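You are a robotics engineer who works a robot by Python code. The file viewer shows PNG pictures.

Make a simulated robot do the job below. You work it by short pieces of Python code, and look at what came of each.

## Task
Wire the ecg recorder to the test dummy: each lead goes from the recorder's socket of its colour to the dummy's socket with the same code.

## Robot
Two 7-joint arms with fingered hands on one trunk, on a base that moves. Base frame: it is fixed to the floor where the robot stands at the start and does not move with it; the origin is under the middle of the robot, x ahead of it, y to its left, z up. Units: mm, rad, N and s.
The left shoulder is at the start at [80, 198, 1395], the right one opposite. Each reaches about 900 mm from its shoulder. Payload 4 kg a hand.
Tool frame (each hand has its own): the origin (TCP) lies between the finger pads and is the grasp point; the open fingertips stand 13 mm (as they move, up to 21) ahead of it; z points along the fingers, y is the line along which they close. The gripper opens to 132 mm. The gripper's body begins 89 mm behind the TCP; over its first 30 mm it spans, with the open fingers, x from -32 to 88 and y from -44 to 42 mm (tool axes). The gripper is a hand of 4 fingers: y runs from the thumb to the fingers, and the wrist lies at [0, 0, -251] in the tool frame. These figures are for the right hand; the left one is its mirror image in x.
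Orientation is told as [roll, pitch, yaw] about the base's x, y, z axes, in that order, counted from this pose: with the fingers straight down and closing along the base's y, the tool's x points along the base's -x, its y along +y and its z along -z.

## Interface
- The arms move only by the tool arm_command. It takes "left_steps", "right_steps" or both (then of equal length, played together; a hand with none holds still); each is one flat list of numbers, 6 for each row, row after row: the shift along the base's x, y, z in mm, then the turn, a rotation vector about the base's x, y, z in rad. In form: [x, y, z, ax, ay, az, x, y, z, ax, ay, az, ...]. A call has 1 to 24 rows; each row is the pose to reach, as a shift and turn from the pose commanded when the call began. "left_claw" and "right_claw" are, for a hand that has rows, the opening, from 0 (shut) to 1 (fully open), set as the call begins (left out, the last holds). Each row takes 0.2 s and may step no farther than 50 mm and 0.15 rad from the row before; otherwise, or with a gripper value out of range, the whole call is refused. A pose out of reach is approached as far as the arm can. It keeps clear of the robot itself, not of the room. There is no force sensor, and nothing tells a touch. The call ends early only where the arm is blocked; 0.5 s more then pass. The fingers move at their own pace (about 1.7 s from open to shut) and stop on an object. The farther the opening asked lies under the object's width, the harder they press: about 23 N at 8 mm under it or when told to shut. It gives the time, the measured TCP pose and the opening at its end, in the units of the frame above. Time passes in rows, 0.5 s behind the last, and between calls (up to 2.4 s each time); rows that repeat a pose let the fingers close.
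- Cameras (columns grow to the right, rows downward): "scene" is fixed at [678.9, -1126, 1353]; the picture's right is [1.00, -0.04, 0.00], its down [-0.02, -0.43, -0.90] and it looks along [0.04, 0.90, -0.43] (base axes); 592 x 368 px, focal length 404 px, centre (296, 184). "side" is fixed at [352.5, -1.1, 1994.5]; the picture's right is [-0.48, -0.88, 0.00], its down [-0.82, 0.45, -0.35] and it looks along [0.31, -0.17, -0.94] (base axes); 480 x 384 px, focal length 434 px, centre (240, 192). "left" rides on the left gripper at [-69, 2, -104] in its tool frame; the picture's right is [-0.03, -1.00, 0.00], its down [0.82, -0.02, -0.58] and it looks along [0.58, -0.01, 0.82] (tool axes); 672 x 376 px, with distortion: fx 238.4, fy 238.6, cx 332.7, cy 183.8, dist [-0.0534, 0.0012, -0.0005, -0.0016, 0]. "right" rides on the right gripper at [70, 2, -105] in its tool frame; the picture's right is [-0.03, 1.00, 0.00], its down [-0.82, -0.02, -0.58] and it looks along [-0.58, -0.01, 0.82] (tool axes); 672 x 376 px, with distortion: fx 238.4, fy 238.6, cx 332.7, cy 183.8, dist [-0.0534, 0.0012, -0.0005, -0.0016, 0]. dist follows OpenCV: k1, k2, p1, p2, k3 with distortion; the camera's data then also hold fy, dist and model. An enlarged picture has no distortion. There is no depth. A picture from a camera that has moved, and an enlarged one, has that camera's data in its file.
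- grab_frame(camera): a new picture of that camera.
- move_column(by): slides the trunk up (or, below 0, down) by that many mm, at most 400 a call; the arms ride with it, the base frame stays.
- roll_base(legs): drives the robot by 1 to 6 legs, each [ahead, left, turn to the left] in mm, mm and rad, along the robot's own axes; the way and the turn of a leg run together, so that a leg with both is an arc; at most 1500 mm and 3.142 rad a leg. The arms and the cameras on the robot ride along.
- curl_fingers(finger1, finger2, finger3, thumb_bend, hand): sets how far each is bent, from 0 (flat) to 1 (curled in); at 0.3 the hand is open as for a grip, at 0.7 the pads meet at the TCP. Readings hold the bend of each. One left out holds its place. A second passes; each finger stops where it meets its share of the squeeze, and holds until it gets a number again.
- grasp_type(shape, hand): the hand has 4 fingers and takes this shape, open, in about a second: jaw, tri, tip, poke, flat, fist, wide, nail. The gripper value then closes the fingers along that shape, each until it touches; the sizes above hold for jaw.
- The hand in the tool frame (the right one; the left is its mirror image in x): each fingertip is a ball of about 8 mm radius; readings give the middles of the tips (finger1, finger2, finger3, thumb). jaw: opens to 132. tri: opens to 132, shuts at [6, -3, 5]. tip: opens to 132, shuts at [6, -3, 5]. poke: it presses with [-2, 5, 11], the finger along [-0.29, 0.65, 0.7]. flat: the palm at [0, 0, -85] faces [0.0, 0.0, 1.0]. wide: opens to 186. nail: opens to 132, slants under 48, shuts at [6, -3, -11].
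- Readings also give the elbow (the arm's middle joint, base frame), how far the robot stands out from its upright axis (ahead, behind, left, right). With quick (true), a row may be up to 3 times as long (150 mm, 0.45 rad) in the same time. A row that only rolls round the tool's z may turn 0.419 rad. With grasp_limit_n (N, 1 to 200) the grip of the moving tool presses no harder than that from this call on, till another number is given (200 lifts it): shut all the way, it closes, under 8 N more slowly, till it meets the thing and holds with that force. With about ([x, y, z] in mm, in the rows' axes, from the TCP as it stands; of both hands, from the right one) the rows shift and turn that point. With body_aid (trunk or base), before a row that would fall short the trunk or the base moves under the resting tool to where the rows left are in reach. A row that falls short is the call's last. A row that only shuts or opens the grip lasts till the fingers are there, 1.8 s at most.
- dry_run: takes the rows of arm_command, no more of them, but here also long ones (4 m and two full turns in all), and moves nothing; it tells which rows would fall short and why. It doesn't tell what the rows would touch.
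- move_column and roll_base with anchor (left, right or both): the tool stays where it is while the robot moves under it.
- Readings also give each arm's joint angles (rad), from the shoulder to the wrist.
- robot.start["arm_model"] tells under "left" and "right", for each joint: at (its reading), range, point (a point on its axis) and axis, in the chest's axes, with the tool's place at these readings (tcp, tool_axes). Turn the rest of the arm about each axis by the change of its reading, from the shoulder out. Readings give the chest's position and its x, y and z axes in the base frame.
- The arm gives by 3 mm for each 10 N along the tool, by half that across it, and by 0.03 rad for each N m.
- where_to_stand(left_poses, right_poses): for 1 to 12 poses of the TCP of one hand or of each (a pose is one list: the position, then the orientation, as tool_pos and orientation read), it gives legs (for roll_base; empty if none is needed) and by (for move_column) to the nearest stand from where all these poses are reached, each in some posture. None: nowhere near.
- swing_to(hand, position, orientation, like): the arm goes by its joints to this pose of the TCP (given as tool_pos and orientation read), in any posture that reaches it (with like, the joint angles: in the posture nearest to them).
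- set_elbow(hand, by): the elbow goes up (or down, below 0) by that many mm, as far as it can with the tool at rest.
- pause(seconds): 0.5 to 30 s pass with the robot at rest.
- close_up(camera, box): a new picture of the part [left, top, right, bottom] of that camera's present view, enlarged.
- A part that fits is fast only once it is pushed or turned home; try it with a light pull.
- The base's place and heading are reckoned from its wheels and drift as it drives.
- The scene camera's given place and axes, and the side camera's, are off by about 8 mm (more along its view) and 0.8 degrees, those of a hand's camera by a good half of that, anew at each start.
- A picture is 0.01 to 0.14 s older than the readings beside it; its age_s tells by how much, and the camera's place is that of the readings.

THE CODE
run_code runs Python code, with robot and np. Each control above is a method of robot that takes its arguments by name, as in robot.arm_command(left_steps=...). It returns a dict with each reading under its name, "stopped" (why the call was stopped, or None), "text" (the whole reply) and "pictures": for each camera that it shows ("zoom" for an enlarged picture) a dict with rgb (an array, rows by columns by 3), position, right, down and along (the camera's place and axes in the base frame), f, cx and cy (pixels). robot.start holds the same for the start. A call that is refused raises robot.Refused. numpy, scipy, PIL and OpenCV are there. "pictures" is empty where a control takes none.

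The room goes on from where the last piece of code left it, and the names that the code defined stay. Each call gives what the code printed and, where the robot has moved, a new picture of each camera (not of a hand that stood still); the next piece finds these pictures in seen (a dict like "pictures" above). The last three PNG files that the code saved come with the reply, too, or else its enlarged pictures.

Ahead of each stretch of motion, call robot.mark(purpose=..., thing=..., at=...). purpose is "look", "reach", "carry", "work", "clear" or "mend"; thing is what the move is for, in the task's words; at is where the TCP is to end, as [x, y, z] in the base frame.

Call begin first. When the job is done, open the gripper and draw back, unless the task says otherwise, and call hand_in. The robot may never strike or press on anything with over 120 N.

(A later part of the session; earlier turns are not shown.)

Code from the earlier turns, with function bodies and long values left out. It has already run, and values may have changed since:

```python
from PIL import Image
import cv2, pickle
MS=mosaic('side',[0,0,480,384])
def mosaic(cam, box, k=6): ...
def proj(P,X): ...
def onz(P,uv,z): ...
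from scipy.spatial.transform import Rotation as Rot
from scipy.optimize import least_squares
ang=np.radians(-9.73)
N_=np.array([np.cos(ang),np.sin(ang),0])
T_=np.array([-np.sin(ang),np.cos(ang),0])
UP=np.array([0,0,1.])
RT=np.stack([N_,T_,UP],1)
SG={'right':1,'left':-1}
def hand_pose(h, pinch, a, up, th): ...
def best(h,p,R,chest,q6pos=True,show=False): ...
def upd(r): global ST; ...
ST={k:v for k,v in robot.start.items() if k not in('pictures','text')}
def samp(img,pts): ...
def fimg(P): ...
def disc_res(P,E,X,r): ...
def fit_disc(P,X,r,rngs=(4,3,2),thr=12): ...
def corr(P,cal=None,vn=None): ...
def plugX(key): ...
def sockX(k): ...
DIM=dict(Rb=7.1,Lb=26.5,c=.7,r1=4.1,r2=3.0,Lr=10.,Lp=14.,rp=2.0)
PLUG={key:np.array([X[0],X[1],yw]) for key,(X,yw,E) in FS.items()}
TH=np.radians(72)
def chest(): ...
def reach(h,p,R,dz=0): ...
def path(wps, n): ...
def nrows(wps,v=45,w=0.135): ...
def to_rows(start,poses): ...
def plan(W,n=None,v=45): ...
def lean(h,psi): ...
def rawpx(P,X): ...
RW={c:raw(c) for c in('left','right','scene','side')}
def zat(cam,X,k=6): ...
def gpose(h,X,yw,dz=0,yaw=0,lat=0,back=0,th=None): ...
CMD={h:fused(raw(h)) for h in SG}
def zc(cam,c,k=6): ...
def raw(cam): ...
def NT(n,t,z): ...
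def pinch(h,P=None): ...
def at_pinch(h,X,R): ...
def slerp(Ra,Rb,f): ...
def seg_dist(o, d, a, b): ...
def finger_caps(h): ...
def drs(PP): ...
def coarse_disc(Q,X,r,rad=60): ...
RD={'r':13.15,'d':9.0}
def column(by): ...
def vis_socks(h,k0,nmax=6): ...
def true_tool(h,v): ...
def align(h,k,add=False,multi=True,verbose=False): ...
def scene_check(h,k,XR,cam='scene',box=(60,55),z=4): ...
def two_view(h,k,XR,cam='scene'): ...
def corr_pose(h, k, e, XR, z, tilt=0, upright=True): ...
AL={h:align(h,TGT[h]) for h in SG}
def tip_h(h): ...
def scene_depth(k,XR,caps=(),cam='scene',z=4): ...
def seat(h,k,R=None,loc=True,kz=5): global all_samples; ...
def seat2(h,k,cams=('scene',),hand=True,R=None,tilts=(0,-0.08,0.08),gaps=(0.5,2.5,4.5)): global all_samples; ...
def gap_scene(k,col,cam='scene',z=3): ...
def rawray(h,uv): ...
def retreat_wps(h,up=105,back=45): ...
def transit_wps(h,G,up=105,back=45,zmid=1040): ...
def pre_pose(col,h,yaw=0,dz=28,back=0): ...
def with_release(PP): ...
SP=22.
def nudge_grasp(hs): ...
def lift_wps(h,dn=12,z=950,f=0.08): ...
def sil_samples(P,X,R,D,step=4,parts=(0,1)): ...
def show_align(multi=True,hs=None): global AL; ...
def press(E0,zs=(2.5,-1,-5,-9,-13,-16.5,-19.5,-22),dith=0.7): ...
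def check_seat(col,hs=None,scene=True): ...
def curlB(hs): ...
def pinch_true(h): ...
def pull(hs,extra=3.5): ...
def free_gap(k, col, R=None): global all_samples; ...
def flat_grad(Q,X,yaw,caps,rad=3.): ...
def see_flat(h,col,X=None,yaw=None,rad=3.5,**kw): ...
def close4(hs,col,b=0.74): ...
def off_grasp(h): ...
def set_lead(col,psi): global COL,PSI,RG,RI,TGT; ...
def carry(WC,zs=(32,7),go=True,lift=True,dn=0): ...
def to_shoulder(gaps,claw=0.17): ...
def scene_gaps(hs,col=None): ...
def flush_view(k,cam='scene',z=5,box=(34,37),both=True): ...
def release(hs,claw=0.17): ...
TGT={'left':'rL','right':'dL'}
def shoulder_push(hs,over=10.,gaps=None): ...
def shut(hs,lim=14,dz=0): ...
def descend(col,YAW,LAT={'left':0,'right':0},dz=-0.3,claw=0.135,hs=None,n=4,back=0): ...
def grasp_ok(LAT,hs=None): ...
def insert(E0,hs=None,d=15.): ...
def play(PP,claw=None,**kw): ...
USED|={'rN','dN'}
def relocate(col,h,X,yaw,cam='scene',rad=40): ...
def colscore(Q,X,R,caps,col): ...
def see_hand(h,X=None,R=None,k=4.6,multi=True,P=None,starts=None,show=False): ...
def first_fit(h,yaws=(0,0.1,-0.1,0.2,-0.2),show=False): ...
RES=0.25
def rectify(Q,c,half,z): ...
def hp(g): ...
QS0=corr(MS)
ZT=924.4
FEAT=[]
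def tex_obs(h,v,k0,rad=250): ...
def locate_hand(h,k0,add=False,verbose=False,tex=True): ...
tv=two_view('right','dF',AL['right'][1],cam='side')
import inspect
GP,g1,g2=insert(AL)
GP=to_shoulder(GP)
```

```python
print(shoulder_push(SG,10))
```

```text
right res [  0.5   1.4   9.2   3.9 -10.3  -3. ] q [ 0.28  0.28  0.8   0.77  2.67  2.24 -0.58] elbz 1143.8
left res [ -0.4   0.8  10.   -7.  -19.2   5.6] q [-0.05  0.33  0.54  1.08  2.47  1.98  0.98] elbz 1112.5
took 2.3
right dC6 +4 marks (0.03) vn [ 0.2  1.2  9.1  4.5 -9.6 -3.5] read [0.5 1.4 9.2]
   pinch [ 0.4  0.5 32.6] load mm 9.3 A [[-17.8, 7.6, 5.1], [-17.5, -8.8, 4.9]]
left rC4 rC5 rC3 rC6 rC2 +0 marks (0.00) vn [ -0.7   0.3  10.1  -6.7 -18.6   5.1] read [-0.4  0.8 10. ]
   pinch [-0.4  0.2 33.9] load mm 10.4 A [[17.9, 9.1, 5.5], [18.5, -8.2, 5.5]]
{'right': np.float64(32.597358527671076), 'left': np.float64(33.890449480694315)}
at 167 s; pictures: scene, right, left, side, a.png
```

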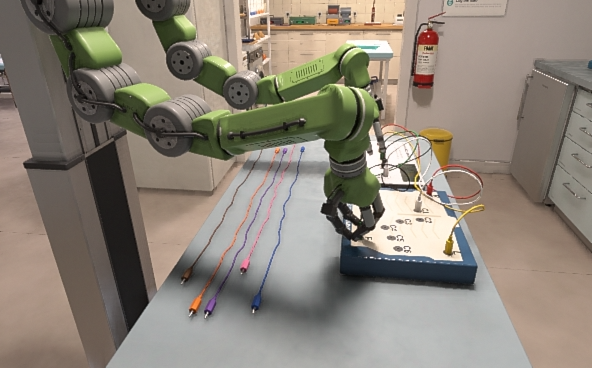

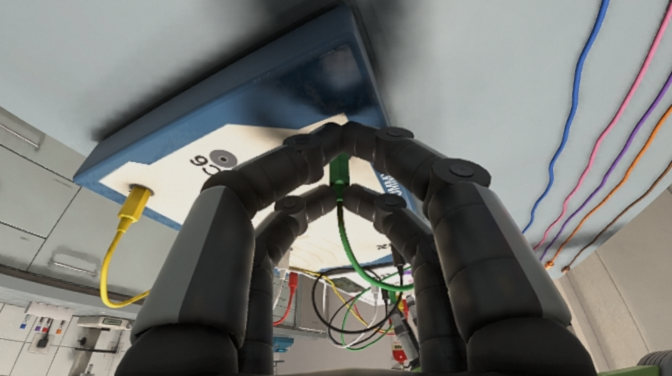

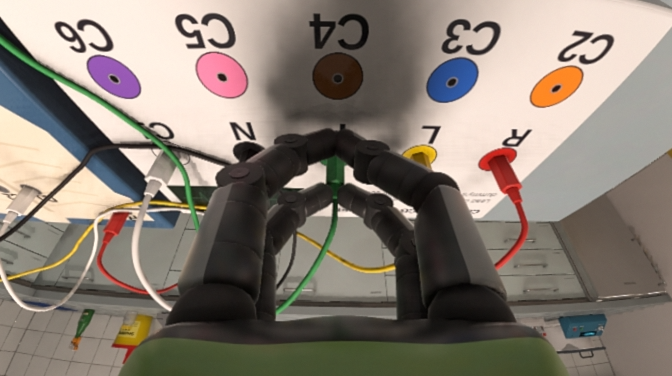

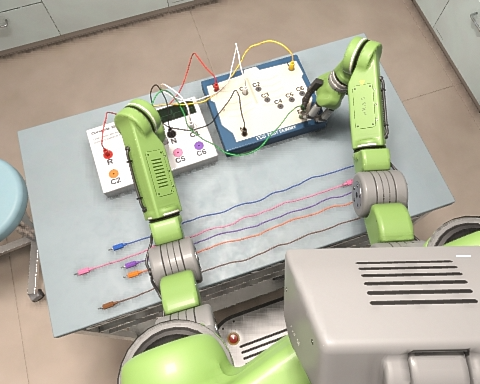

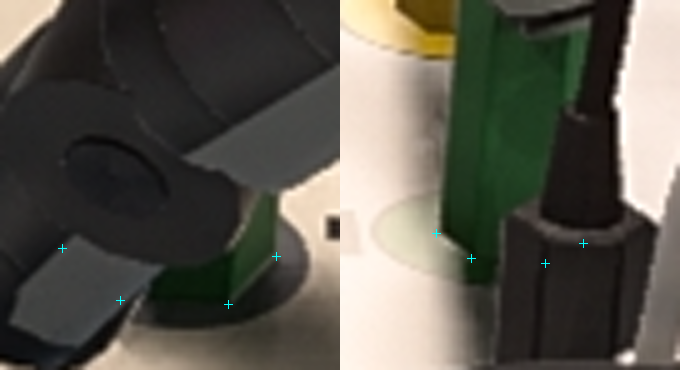

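```python
USED|={'rF','dF'}
print(pull(SG,2.5))
Image.fromarray(np.hstack([flush_view(TGT[h]) for h in SG])).save('a.png')
```

```text
right res [-0.5  2.1 -0.9  2.6  3.9 -2.8] q [ 0.27  0.27  0.83  0.77  2.64  2.27 -0.6 ] elbz 1147.1
left res [ 0.2  0.3 -1.4 -4.  -0.5  7. ] q [-0.05  0.32  0.56  1.08  2.45  2.02  0.96] elbz 1112.7
right dC6 +3 marks (0.02) vn [-0.3  0.6 -1.1  1.8  3.7 -3.7] read [-0.6  2.  -0.8]
   arm held back by 0.8 pinch z 34.1
left rC4 rC5 rC3 rC6 rC2 +0 marks (0.00) vn [-1.   0.3 -1.3 -3.8 -1.2  5.9] read [ 0.2  0.3 -1.4]
   arm held back by 1.0 pinch z 35.0
{'right': np.float64(0.8096626986481271), 'left': np.float64(1.0241151484939055)}
at 168 s; pictures: scene, side, a.png
```

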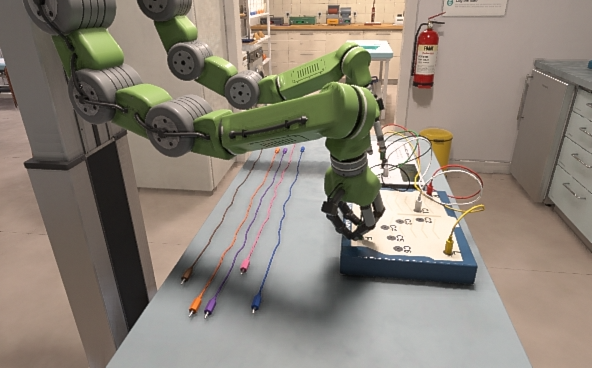

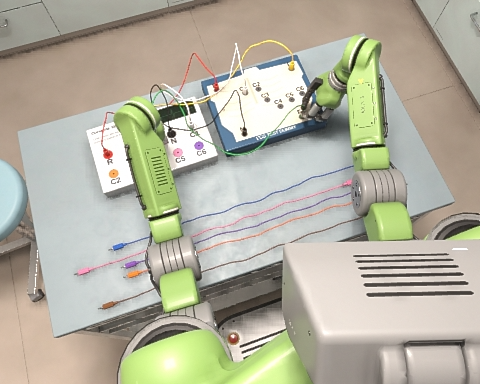

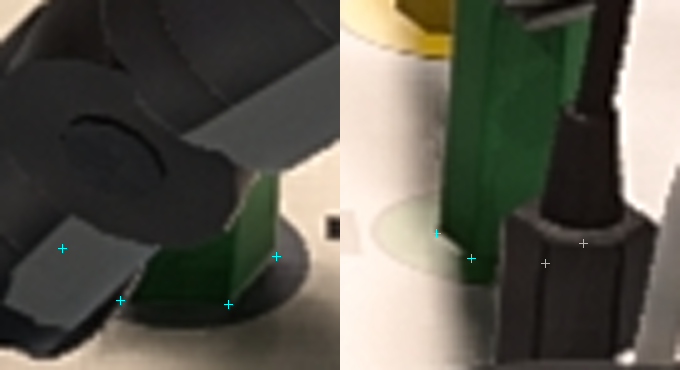

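```python
release(SG)
Image.fromarray(np.hstack([flush_view(TGT[h]) for h in SG])).save('a.png')
```

```text
right open 21.9
left open 23.8
at 170 s; pictures: scene, right, left, side, a.png
```

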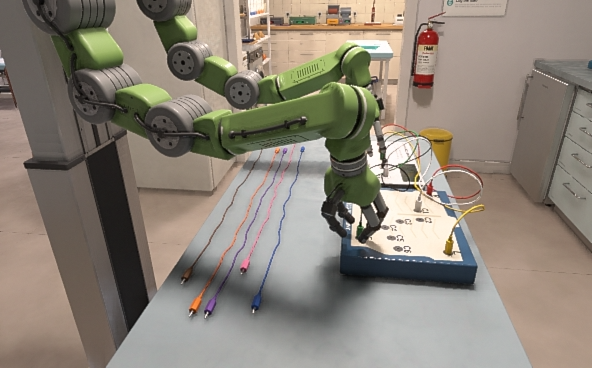

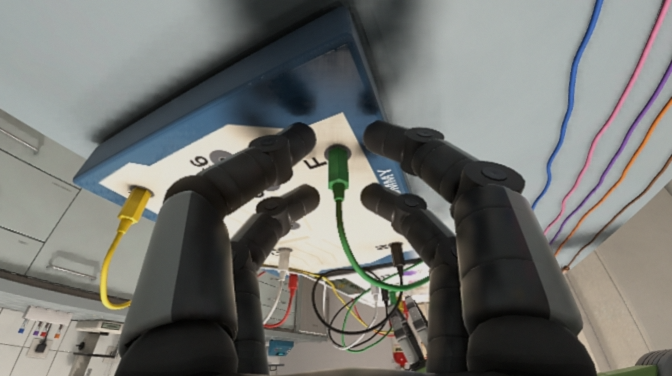

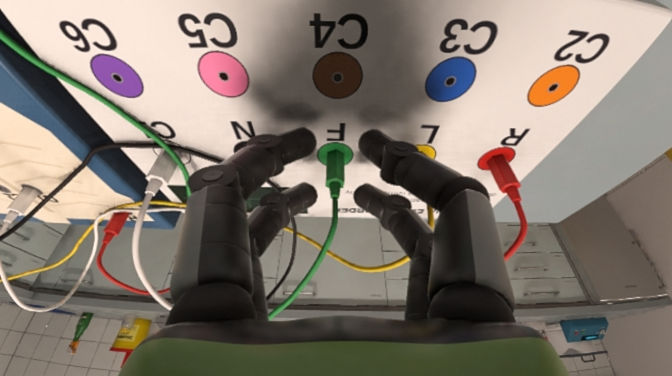

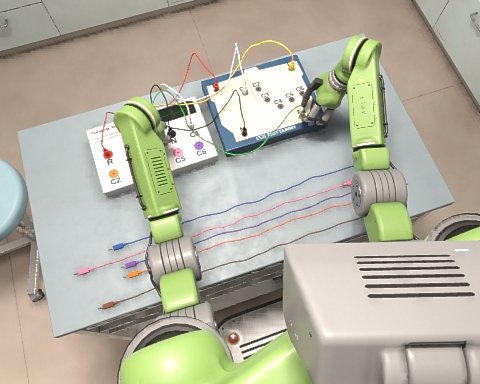

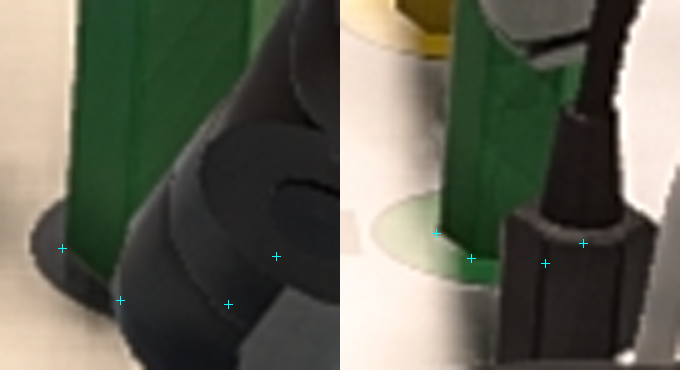

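```python
print(DIM,SP,TH)
for c in ('orange','purple','blue','pink','brown'):
    print(c,[(plugX((c,h))[0]@RT).round(1).tolist()+[round(np.degrees(PLUG[c,h][2]-ang)+90*SG[h],1)] for h in SG])
print(list(SG),SG)
ims=[]
RW['side']=raw('side'); RW['scene']=raw('scene')
for cam,X in (('scene',NT(621,-490,886)),('scene',NT(634,255,886)),('side',NT(634,255,886))):
    Q=corr(zat(cam,X,6)); im=Q['rgb'] if isinstance(Q,dict) else Q
    ims.append(np.array(Image.fromarray(np.asarray(im).astype('uint8')).resize((592,368))))
Image.fromarray(np.hstack(ims)).save('a.png')
```

```text
{'Rb': np.float64(6.868401064625546), 'Lb': np.float64(25.997214085038888), 'c': np.float64(0.6869503962533114), 'r1': np.float64(3.9519075671814217), 'r2': np.float64(2.7046367991379703), 'Lr': np.float64(9.977980066881791), 'Lp': 14.0, 'rp': 2.0} 22.0 1.2566370614359172
orange [[608.2, -502.8, 886.6, np.float64(-0.9)], [620.9, 267.0, 886.4, np.float64(-0.7)]]
purple [[634.2, -503.2, 886.6, np.float64(-0.8)], [647.1, 266.7, 886.4, np.float64(-0.7)]]
blue [[708.2, -484.3, 886.5, np.float64(0.3)], [702.7, 285.5, 886.4, np.float64(0.4)]]
pink [[664.9, -386.5, 886.5, np.float64(-0.2)], [670.0, 383.5, 886.4, np.float64(-0.4)]]
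brown [[564.1, -425.7, 886.6, np.float64(-0.1)], [566.7, 344.1, 886.4, np.float64(-0.0)]]
['right', 'left'] {'right': 1, 'left': -1}
at 170 s; pictures: a.png
```

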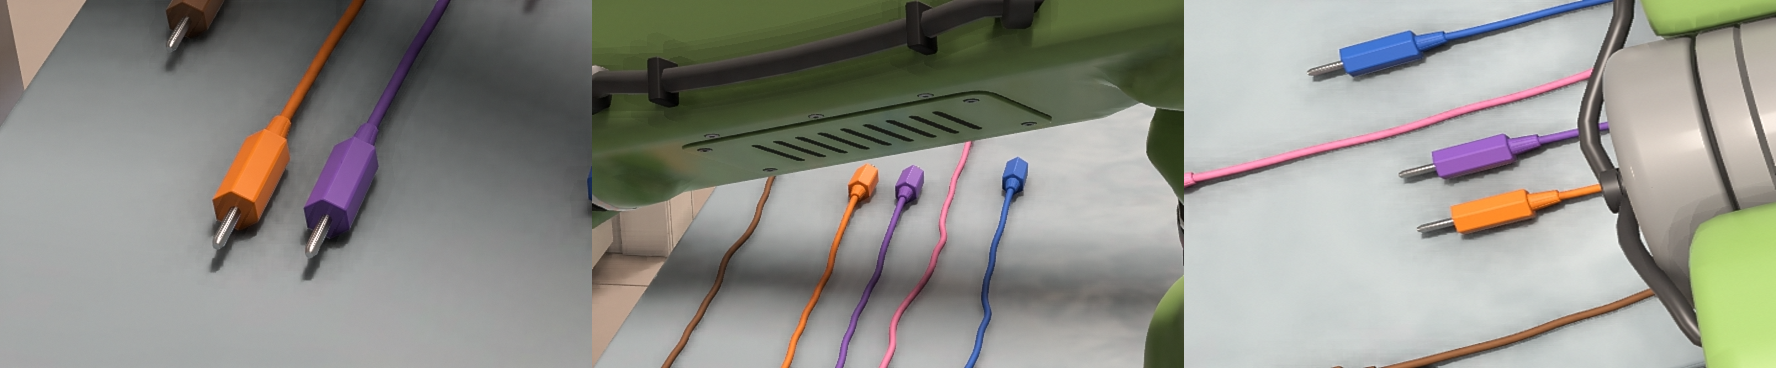

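```python
def hand_pts(h,P,op=0):
    p,R=P; s=SG[h]; L=[]
    for x in (-18,18):
        for sy in (-1,1):
            L+= [([x,sy*(8+op/2),5],8),([x,sy*(33+op*0.35),-11],10),([x,sy*(43+op*0.15),-42],10)]
    for x in (-32,88):
        for y in (-44,44):
            for z in (-89,-138): L.append(([x*s,y,z],0))
    return np.array([p+R@np.array(a,float) for a,_ in L]),np.array([r for _,r in L])
def lowest(h,P,op=0): X,r=hand_pts(h,P,op); return (X[:,2]-r).min()
def bpose(h,n,t,z):
    R=hand_pose(h,np.zeros(3),-UP,lean(h,0),TH)[1]; return (NT(n,t,z)-R@np.array([18.*SG[h],0,5]),R)
OB={h:(plugX(('orange',h))[0]@RT)+[0,SG[h]*13.5,0] for h in SG}
ZT={h:OB[h][2]-6 for h in SG}
HOV={h:bpose(h,OB[h][0]+13,OB[h][1],ZT[h]+40) for h in SG}
def w1(h):
    w=retreat_wps(h,85,55); a=w[-1]; Xm=0.4*pinch(h,a)+0.6*pinch(h,HOV[h]); Xm[2]=1025
    return w+[at_pinch(h,Xm,slerp(a[1],HOV[h][1],0.6)),shift_p(HOV[h],[0,0,30]),HOV[h]]
def shift_p(P,d): return (P[0]+np.array(d,float),P[1])
P1=plan({h:w1(h) for h in SG}); print(len(P1['left']),drs(P1))
DR=25.
NEWX={h:plugX(('orange',h))[0]-DR*N_ for h in SG}
def w2(h):
    n,t,_=OB[h]; z=ZT[h]
    return [bpose(h,n+13,t,z+24),bpose(h,n+13,t,z+15),bpose(h,n+12,t,z+13),bpose(h,n+14-DR*0.4,t,z+12.5),bpose(h,n+14-DR*0.8,t,z+12.5),bpose(h,n+14-DR,t,z+12.5),bpose(h,n+14-DR,t,z+12.5)]
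def w3(h):
    n,t,_=OB[h]; z=ZT[h]; a=bpose(h,n+14-DR,t,z+12.5); b=bpose(h,n+17-DR,t,z+36); G=gpose(h,NEWX[h],PLUG['orange',h][2],dz=28)
    Xm=0.5*pinch(h,b)+0.5*pinch(h,G); Xm[2]=z+62
    return [a,b,at_pinch(h,Xm,slerp(b[1],G[1],0.5)),at_pinch(h,pinch(h,G)+[0,0,10],slerp(b[1],G[1],0.9)),G]
n3=max(nrows(w3(h)) for h in SG); P3={h:path(w3(h),n3) for h in SG}
for h in SG: print(h,[round(lowest(h,P)-ZT[h]) for P in P3[h]])
ALLP={h:P1[h][1::3]+[P1[h][-1]]+w2(h)[2::3]+P3[h][1::2]+[P3[h][-1],gpose(h,NEWX[h],PLUG['orange',h][2])] for h in SG}; print(len(ALLP['left']),drs(ALLP))
for h in SG: print(h,reach(h,*gpose(h,NEWX[h],PLUG['orange',h][2])),reach(h,*gpose(h,*[plugX(('brown',h))[0],PLUG['brown',h][2]])))
```

```text
14 ['every row is in reach']
right [29, 35, 41, 47, 52, 53, 54, 53, 52, 51, 49, 47, 45, 43, 41, 38, 36, 32, 28]
left [29, 35, 41, 47, 52, 53, 54, 53, 52, 51, 49, 47, 45, 43, 40, 38, 36, 32, 28]
19 ['every row is in reach']
right (np.float64(0.79379), array([-0.06, -0.32,  0.04,  1.85,  1.22,  2.  , -0.63])) (np.float64(0.4938590623474516), array([-0.4 , -0.62,  0.6 ,  1.5 ,  0.98,  2.47, -0.74]))
left (np.float64(0.4135288414338335), array([-0.49, -0.71,  1.08,  1.  ,  0.99,  2.55, -0.65])) (np.float64(0.703591179651664), array([-0.24, -0.41,  0.12,  1.84,  1.09,  2.26, -0.71]))
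at 170 s; pictures: scene, side
```

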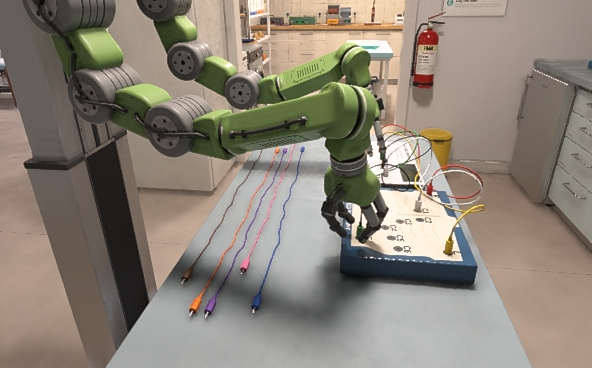

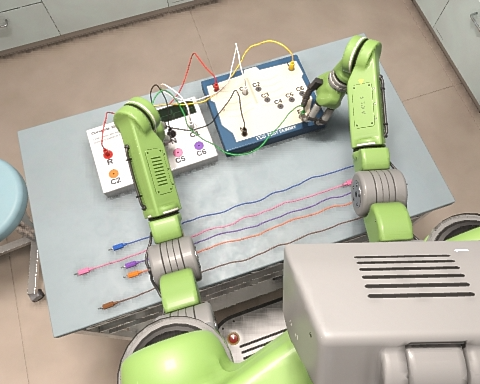

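```python
a=robot.close_up(camera='right',box=[280,170,520,304])['pictures']['zoom']['rgb']
b=robot.close_up(camera='scene',box=[310,170,420,238])['pictures']['zoom']['rgb']
c=robot.close_up(camera='side',box=[220,70,340,166])['pictures']['zoom']['rgb']
Image.fromarray(np.hstack([a[:368],b,c[:368]])).save('a.png')
```

```text
at 170 s; pictures: a.png
```

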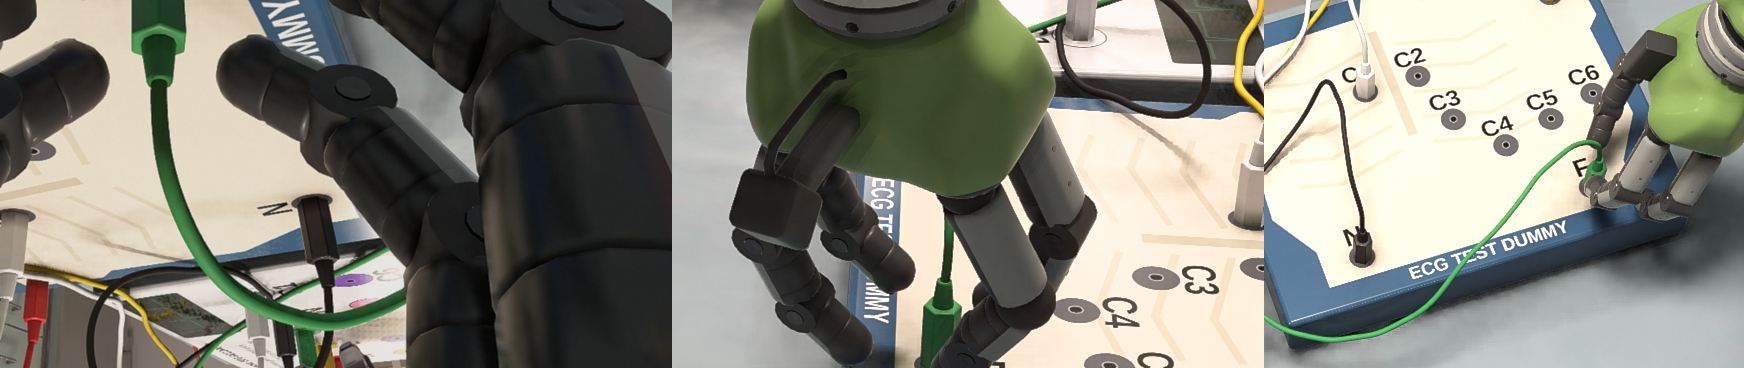

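```python
robot.mark(purpose='reach',thing='orange lead',at=HOV['right'][0].round().tolist())
play(P1)
COL='orange'
ims=[]
for h in SG:
    try:
        s=see_flat(h,'orange'); ims.append(s[2])
    except Exception as e: print(h,e)
if ims: Image.fromarray(np.hstack(ims)).save('a.png')
Image.fromarray(np.hstack([flush_view(k) for k in ('dF','rF')])).save('b.png')
```

```text
right res [-0.3  1.3  0.4  4.4 -0.4 -2.9] q [ 0.82 -0.47  0.89  1.62  2.54  2.3  -0.01] elbz 1065.7
left res [-0.3  1.4  0.4 -0.2 -2.3  4.4] q [ 0.48 -0.63  0.79  1.9   2.49  2.23  0.35] elbz 1057.3
right orange d [ 1.1 -1.5 -0.1] zsize -0.2 yaw -0.5 312 0.32 pinch in plug [-15.7  45.9  45.5]
left orange d [ 1.1 -0.7  0.2] zsize 0.7 yaw -2.2 255 0.34 pinch in plug [-11.2 -46.3  45.1]
at 173 s; pictures: scene, right, left, side, a.png, b.png
```

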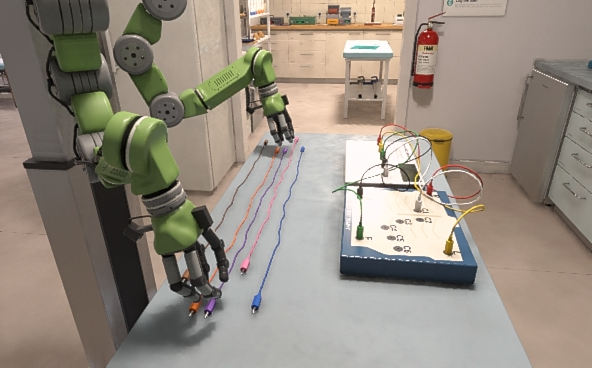

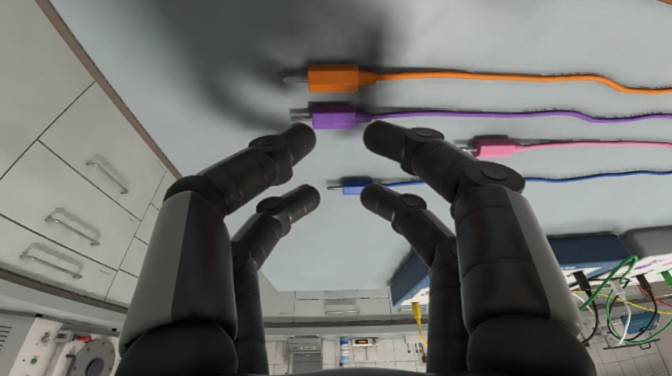

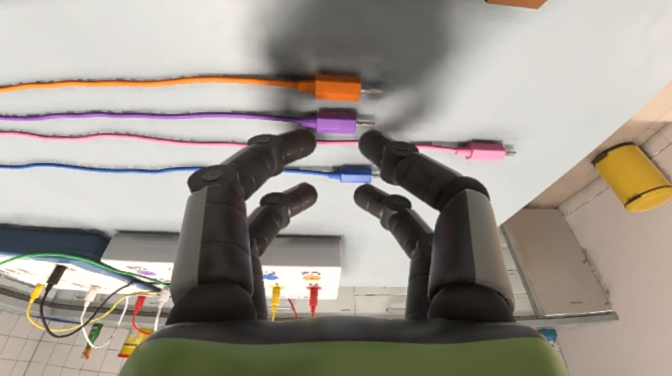

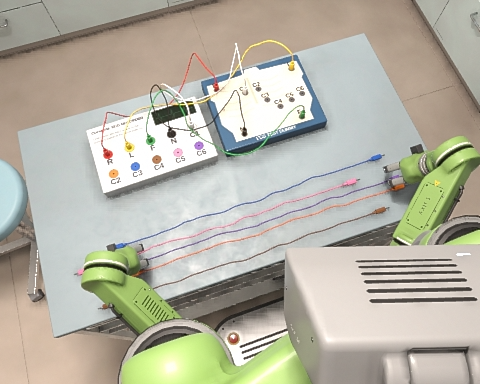

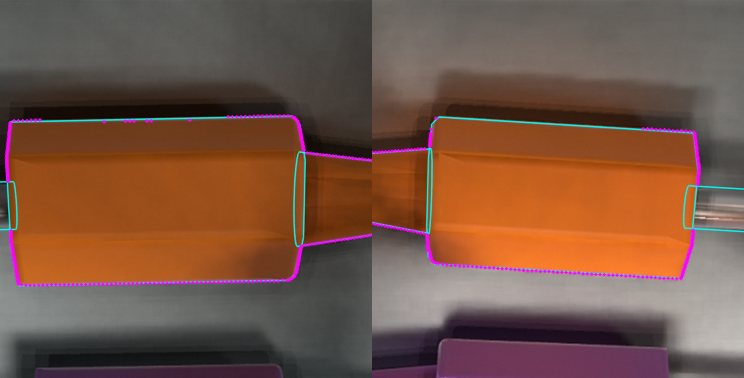

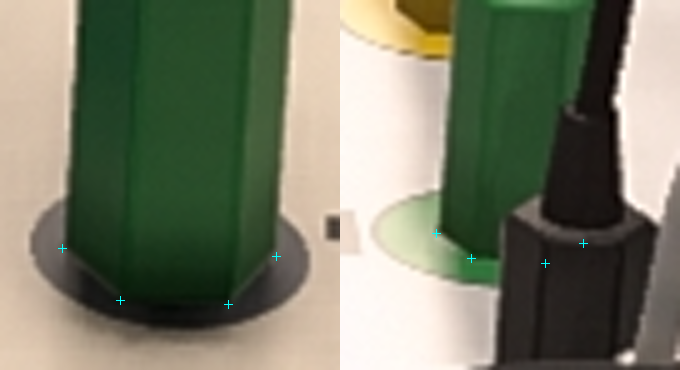

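```python
OB={'right':OB['right']+[1.0,-1.0,0],'left':OB['left']+[1.0,-0.7,0]}
P2={h:w2(h)[:-1] for h in SG}; print(drs(P2))
robot.mark(purpose='work',thing='orange lead: slide its plugs clear of the purple ones',at=P2['right'][-1][0].round().tolist())
play(P2,claw={h:0.01 for h in SG})
SEE={}
for h in SG:
    SEE[h]=see_flat(h,'orange',NEWX[h],PLUG['orange',h][2])
Image.fromarray(np.hstack([SEE[h][2] for h in SG])).save('a.png')
```

```text
['every row is in reach']
right res [ 0.2  1.   1.   3.9 -0.5 -1.1] q [ 0.88 -0.5   0.82  1.65  2.61  2.21 -0.02] elbz 1057.7
left res [-0.5  0.1  0.3  1.6 -1.6  4.4] q [ 0.53 -0.68  0.7   1.96  2.58  2.1   0.38] elbz 1055.0
right orange d [ 1.1 -0.9  0. ] zsize 0.0 yaw -2.9 285 0.86 pinch in plug [-15.8  47.4  18.7]
left orange d [ 2.2 -1.8 -0.1] zsize -0.2 yaw -0.3 236 0.89 pinch in plug [-11.9 -47.3  17.3]
at 175 s; pictures: scene, right, left, side, a.png
```

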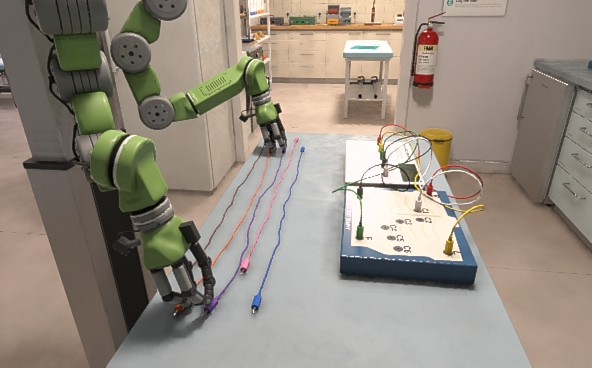

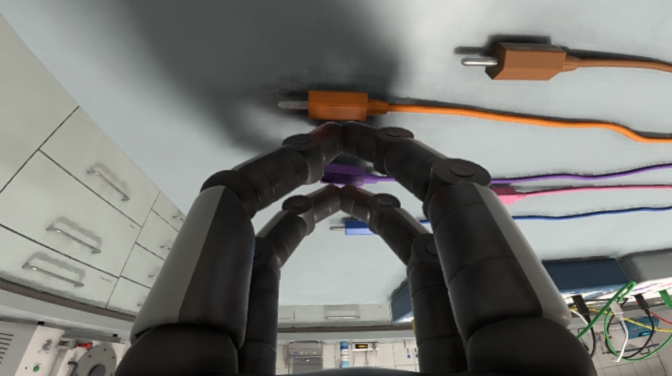

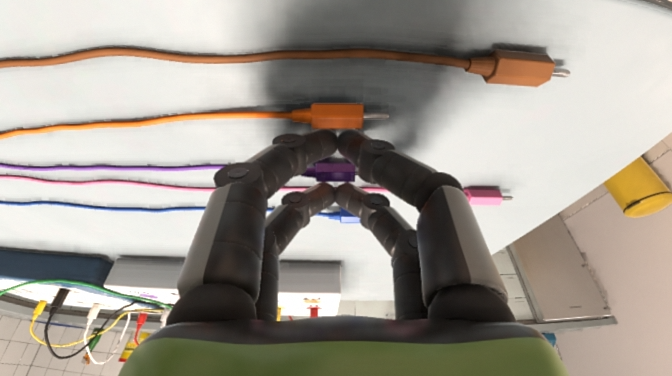

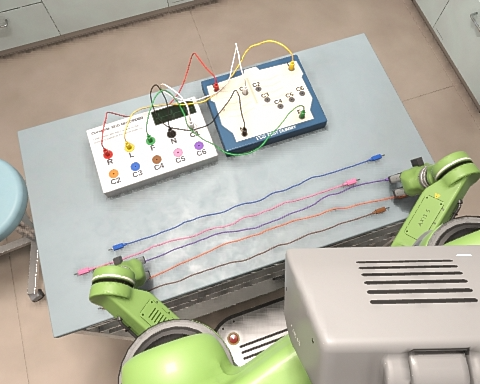

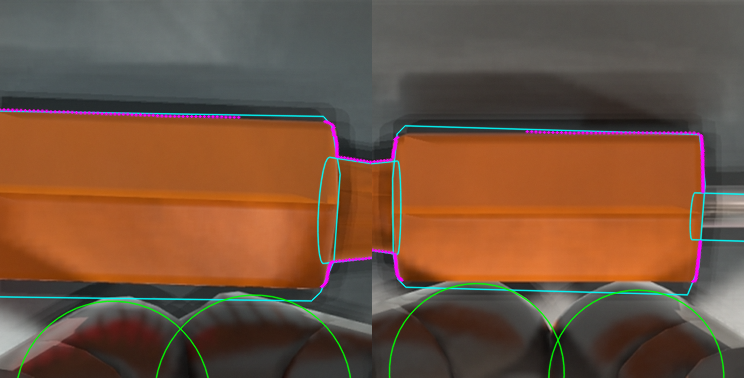

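```python
for h in SG:
    X=SEE[h][0]; NEWX[h]=np.array([X[0],X[1],plugX(('orange',h))[0][2]]); PLUG['orange',h]=np.array([X[0],X[1],PLUG['orange',h][2]])
n3=max(nrows(w3(h)) for h in SG); P3={h:path([CMD[h]]+w3(h)[1:],n3) for h in SG}; d=drs(P3); print(n3,d)
if 'every row' in d[0]:
    robot.mark(purpose='reach',thing='orange lead',at=P3['right'][-1][0].round().tolist())
    play({h:P3[h][:] for h in SG},claw={h:0.135 for h in SG})
    SEE={h:see_flat(h,'orange') for h in SG}
    Image.fromarray(np.hstack([SEE[h][2] for h in SG])).save('a.png')
```

```text
19 ['every row is in reach']
STOPPED stopped in row 7 (right hand): the arm was blocked; the commanded pose is now the measured one []
right res [   23.8   -12.5    14.6   758.5 -1095.3  -946.4] q [ 0.63 -0.58  1.09  1.55  2.1   2.4  -0.32] elbz 1085.0
left res [   27.3     6.5    14.1 -1097.3  -770.7   955.5] q [ 0.26 -0.74  1.08  1.72  1.98  2.48 -0.02] elbz 1079.2
right orange d [10.2 19.9 -0. ] zsize -0.0 yaw -39.7 32 0.07 pinch in plug [ 4.6 -9.2 38.5]
left orange d [11.2 63.5  0. ] zsize 0.0 yaw -17.2 0 0.0 pinch in plug [-84.7 -14.2  37.9]
at 177 s; pictures: scene, right, left, side, a.png
```

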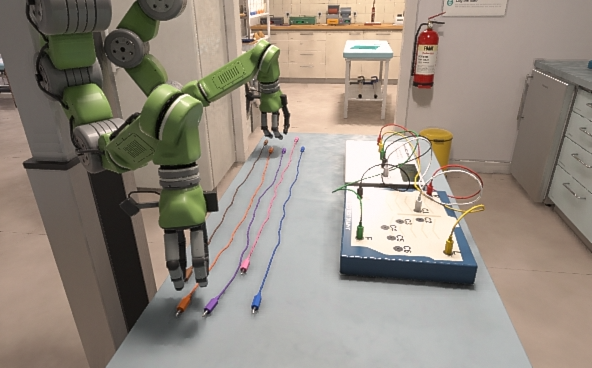

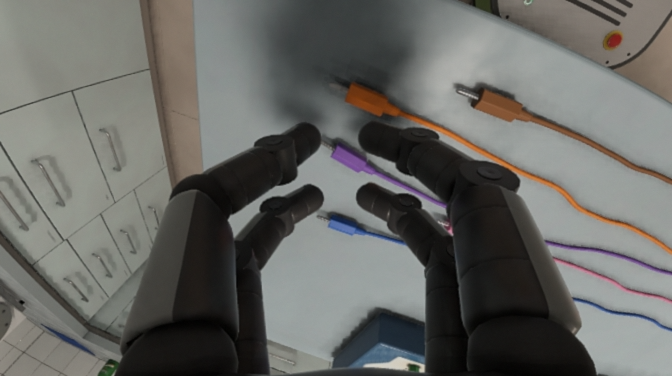

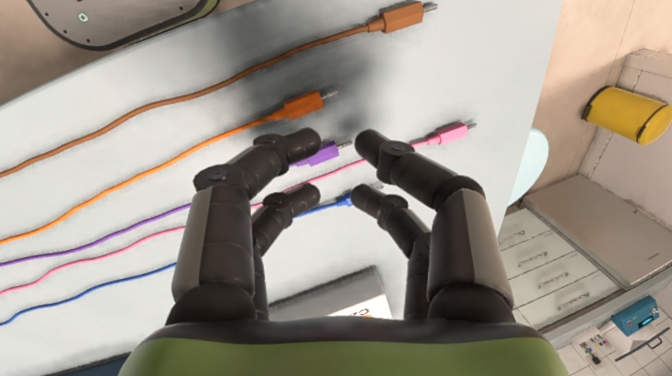

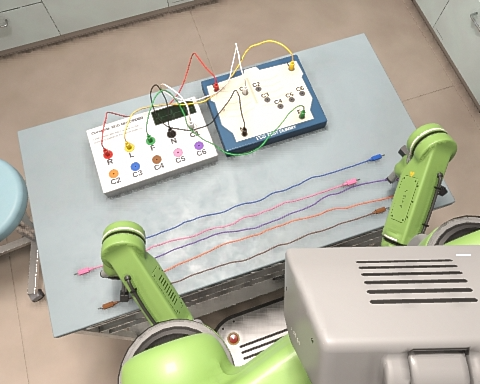

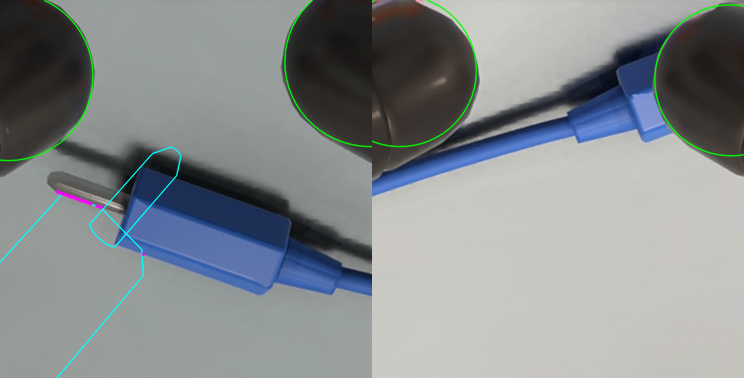

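```python
print(ST.get('text','')[:3000] if isinstance(ST.get('text',''),str) else '')
for k,v in ST.items():
    if k not in ('pictures','text'): print(k,v)
for j in robot.start['arm_model']['right']['joints'] if 'joints' in robot.start['arm_model']['right'] else []: print(j)
print(robot.start['arm_model']['right'])
a=mosaic('scene',[0,0,296,184],3)['rgb']; Image.fromarray(a).save('a.png')
b=robot.close_up(camera='side',box=[320,100,480,228+0])['pictures']['zoom']['rgb']; Image.fromarray(b).save('b.png')
```

```text
stopped stopped in row 7 (right hand): the arm was blocked; the commanded pose is now the measured one
time_s 177.1
left_tool_pos [657.9, 145.5, 949.4]
left_orientation [-0.224, 0.015, 2.67]
left_grip_width 19.2
left_shape jaw
left_bend [0.65, 0.65, 0.65, 0.64]
left_fingertips [[-18.1, 16.9, 4.8], [18.0, 17.5, 5.6], [18.0, -17.5, 5.1], [-18.6, -17.1, 5.0]]
left_joint angles [0.255, -0.745, 1.084, 1.719, 1.981, 2.475, -0.023]
left_elbow [342.8, 75.9, 1079.2]
right_tool_pos [517.8, -586.9, 948.6]
right_orientation [-0.217, -0.01, 0.122]
right_grip_width 17.3
right_shape jaw
right_bend [0.65, 0.65, 0.65, 0.65]
right_fingertips [[18.4, 17.6, 4.6], [-17.9, 17.4, 5.0], [-18.1, -17.0, 4.4], [18.4, -18.0, 5.2]]
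right_joint angles [0.628, -0.585, 1.093, 1.552, 2.103, 2.4, -0.316]
right_elbow [311.4, -323.7, 1085.0]
trunk travel left (down, up) [-762.0, 78.0]
robot x, y, heading [256.6, -100.0, -0.18]
stands out [395.0, 275.0, 372.0, 485.0]
chest position [253.0, -103.6, 1353.1]
chest axes [[0.9845, -0.1756, -0.0007], [0.1756, 0.9845, 0.0003], [0.0007, -0.0004, 1.0]]
arm_model {'left': {'at': [-0.60441, -0.78627, 1.28334, 1.49906, 2.03261, 2.6543, -2.07589], 'range': [[-1.8675, 1.8675], [-1.15192, 2.16421], [-0.45379, 1.65806], [0.03491, 2.56563], [-2.86234, 2.86234], [-2.86234, 2.86234], [-3.00197, 3.00197]], 'point': [[78.8, 198.1, 100.2], [78.9, 198.1, 0.1], [-18.8, 265.5, -118.6], [73.2, 202.0, -249.0], [158.7, 143.0, -241.4], [314.1, 35.6, -155.6], [314.2, 35.6, -225.6]], 'axis': [[-0.0008, 0.0004, 1.0], [-0.5682, -0.8229, -0.0002], [-0.5682, -0.8229, -0.0002], [-0.5682, -0.8229, -0.0002], [-0.7492, 0.5174, -0.4135], [-0.4193, 0.7584, 0.4991], [-0.0009, 0.001, 1.0]], 'slides': [False, False, False, False, False, False, False], 'tcp': [314.3, 35.4, -406.9], 'tool_axes': [[-1.0, 0.0001, -0.0008], [0.0001, 1.0, -0.001], [0.0009, -0.001, -1.0]]}, 'right': {'at': [0.37106, -0.72222, 1.18298, 1.57446, 1.93313, 2.76704, -0.00873], 'range': [[-1.8675, 1.8675], [-1.15192, 2.16421], [-0.45379, 1.65806], [0.03491, 2.56563], [-2.86234, 2.86234], [-2.86234, 2.86234], [-3.00197, 3.00197]], 'point': [[78.8, -197.0, 100.3], [78.9, -197.0, 0.3], [-24.5, -156.8, -125.8], [75.3, -195.6, -260.1], [171.7, -233.1, -248.5], [344.5, -300.4, -155.4], [344.6, -300.4, -225.4]], 'axis': [[0.0008, -0.0004, -1.0], [-0.3626, -0.9319, 0.0001], [-0.3626, -0.9319, 0.0001], [-0.3626, -0.9319, 0.0001], [0.8328, -0.324, 0.4489], [0.8665, -0.0078, -0.4991], [0.0013, -0.0003, -1.0]], 'slides': [False, False, False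, False, False, False, False], 'tcp': [344.8, -300.4, -406.7], 'tool_axes': [[-1.0, 0.0001, -0.0013], [0.0001, 1.0, -0.0003], [0.0013, -0.0003, -1.0]]}}
left joints allow a turn about the tool's z of [0.0, -3.316]
right joints allow a turn about the tool's z of [3.665, -1.222]
stopped in row 7 (right hand) the arm was blocked; the commanded pose is now the measured one
{'at': [0.37106, -0.72222, 1.18298, 1.57446, 1.93313, 2.76704, -0.00873], 'range': [[-1.8675, 1.8675], [-1.15192, 2.16421], [-0.45379, 1.65806], [0.03491, 2.56563], [-2.86234, 2.86234], [-2.86234, 2.86234], [-3.00197, 3.00197]], 'point': [[78.8, -197.0, 100.3], [78.9, -197.0, 0.3], [-24.5, -156.8, -125.8], [75.3, -195.6, -260.1], [171.7, -233.1, -248.5], [344.5, -300.4, -155.4], [344.6, -300.4, -225.4]], 'axis': [[0.0008, -0.0004, -1.0], [-0.3626, -0.9319, 0.0001], [-0.3626, -0.9319, 0.0001], [-0.3626, -0.9319, 0.0001], [0.8328, -0.324, 0.4489], [0.8665, -0.0078, -0.4991], [0.0013, -0.0003, -1.0]], 'slides': [False, False, False, False, False, False, False], 'tcp': [344.8, -300.4, -406.7], 'tool_axes': [[-1.0, 0.0001, -0.0013], [0.0001, 1.0, -0.0003], [0.0013, -0.0003, -1.0]]}
at 177 s; pictures: a.png, b.png
```

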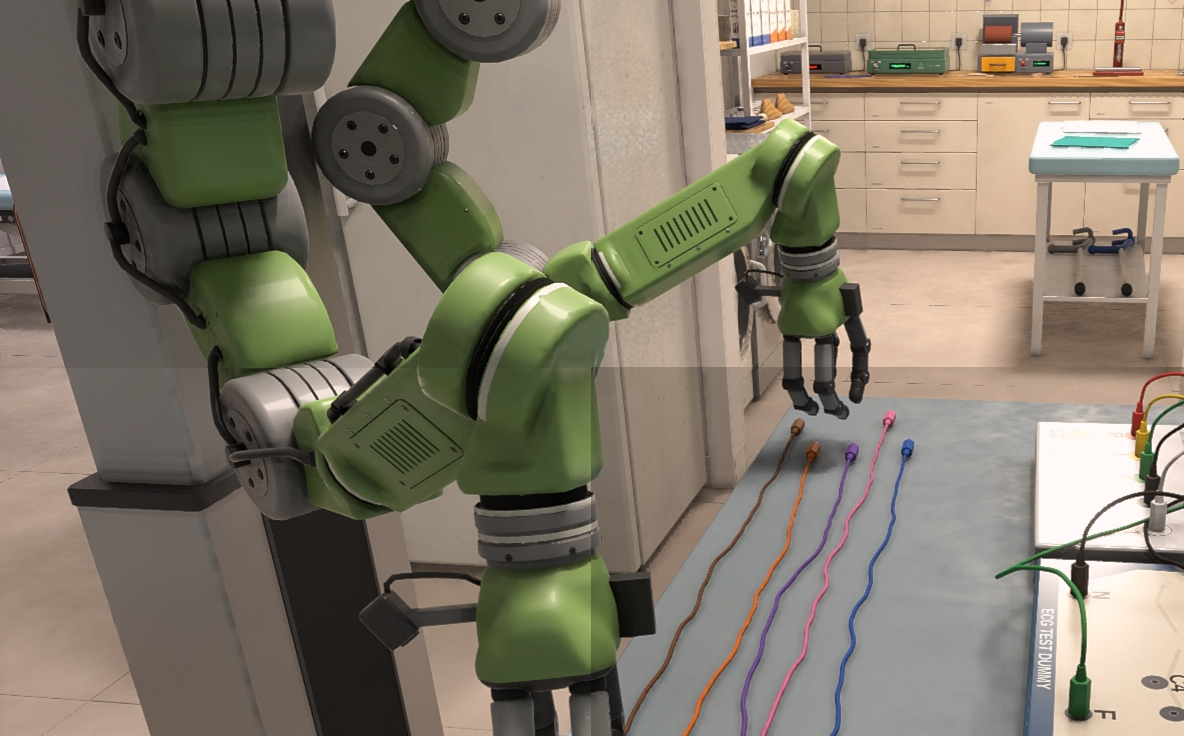

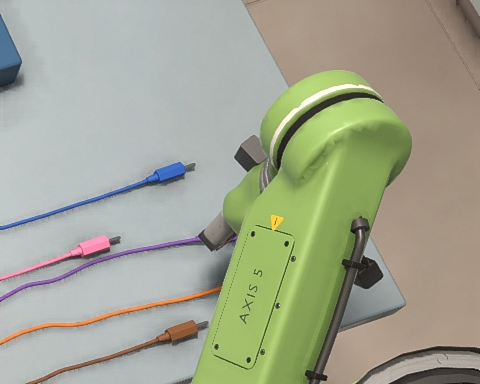

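```python
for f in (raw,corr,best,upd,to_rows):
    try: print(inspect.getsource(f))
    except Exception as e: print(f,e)
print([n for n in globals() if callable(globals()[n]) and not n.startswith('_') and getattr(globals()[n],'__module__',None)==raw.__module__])
for h in SG:
    CMD[h]=tuple(x.copy() for x in raw(h)['fused']); print(h,CMD[h][0],[round(np.linalg.norm(P[0]-CMD[h][0]),1) for P in P3[h][:9]],[round(Rot.from_matrix(P[1]@CMD[h][1].T).magnitude(),3) for P in P3[h][:9]])
print(robot.dry_run(right_steps=[0,0,0,0,0,0],left_steps=[0,0,0,0,0,0])['text'])
print(drs({h:P3[h][6:] for h in SG}))
```

```text
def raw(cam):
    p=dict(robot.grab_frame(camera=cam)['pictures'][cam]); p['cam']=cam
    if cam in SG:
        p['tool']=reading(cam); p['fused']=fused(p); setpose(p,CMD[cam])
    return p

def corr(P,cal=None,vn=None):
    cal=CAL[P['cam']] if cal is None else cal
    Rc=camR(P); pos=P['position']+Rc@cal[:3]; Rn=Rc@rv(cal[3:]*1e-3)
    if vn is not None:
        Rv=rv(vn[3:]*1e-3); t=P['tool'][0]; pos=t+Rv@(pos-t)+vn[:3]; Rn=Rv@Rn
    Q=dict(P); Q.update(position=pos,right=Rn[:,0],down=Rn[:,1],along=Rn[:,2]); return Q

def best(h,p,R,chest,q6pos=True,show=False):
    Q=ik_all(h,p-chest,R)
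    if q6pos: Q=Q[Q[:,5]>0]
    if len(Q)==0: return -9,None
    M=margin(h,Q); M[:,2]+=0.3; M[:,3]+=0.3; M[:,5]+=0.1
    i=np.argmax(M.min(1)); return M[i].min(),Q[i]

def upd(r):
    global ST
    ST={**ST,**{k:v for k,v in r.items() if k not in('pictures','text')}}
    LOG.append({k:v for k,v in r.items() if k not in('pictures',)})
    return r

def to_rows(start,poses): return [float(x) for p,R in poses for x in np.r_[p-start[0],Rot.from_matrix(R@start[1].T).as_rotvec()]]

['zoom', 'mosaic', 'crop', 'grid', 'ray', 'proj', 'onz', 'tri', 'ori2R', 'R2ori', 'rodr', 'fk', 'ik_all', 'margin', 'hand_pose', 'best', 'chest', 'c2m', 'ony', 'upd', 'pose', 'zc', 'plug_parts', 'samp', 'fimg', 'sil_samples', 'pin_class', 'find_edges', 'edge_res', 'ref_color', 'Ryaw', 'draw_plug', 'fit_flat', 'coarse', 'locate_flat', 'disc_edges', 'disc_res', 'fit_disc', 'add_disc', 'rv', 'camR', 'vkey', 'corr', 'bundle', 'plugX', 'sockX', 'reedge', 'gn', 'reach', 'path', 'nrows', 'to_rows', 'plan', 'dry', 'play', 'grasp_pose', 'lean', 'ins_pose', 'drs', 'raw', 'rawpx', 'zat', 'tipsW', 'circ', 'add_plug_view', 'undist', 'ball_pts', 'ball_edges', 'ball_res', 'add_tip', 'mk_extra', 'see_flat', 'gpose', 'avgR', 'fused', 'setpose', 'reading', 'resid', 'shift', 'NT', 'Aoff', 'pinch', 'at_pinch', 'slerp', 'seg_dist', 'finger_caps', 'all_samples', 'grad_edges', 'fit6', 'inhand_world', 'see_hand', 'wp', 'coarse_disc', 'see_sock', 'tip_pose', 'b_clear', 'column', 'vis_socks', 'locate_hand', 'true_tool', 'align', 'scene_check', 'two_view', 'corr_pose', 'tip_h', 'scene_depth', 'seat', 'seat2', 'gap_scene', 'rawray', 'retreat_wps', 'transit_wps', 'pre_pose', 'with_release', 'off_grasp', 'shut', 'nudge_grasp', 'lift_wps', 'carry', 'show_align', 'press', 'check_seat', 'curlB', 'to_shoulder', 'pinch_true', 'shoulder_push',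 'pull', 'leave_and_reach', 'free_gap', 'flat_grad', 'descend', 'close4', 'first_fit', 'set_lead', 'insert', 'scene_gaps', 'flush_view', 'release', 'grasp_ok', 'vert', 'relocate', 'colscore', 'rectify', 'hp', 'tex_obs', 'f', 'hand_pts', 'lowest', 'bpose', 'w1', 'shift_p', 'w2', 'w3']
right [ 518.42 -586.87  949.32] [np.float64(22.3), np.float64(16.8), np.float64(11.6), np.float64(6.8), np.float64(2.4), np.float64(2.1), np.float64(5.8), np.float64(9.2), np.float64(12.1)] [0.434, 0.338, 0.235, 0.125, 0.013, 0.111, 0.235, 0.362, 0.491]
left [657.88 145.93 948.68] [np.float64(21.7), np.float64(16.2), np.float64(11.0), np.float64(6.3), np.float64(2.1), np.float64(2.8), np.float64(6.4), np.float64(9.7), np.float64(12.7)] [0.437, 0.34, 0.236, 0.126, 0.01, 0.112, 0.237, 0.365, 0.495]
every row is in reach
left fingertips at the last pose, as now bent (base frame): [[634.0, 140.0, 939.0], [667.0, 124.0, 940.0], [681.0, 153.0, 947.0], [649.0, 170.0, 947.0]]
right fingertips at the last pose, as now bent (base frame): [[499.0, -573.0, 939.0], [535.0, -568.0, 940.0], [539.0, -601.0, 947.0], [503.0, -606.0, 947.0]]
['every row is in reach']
at 177 s; pictures: scene, side
```

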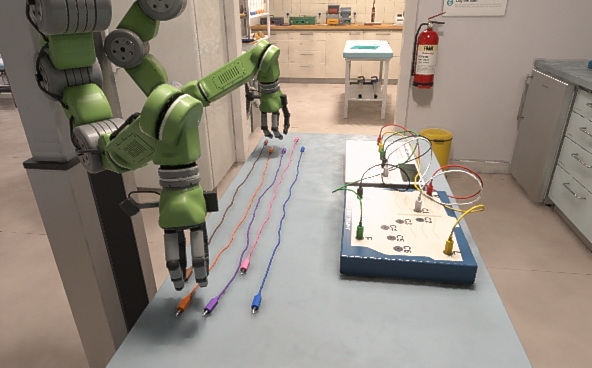

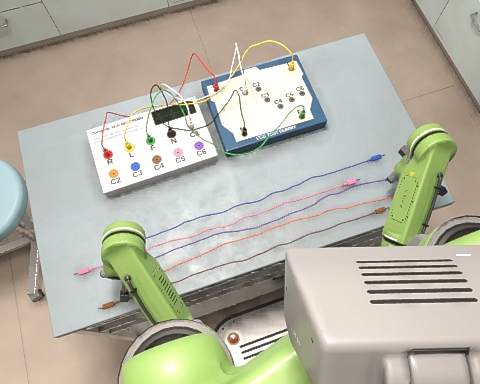

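```python
M=corr(mosaic('scene',[0,0,197,245],3)|{'cam':'scene'})
c,Rc=chest()
im=M['rgb'].copy()
Image.fromarray(im).save('a.png'); print(im.shape)
```

```text
(736, 592, 3)
at 177 s; pictures: a.png
```

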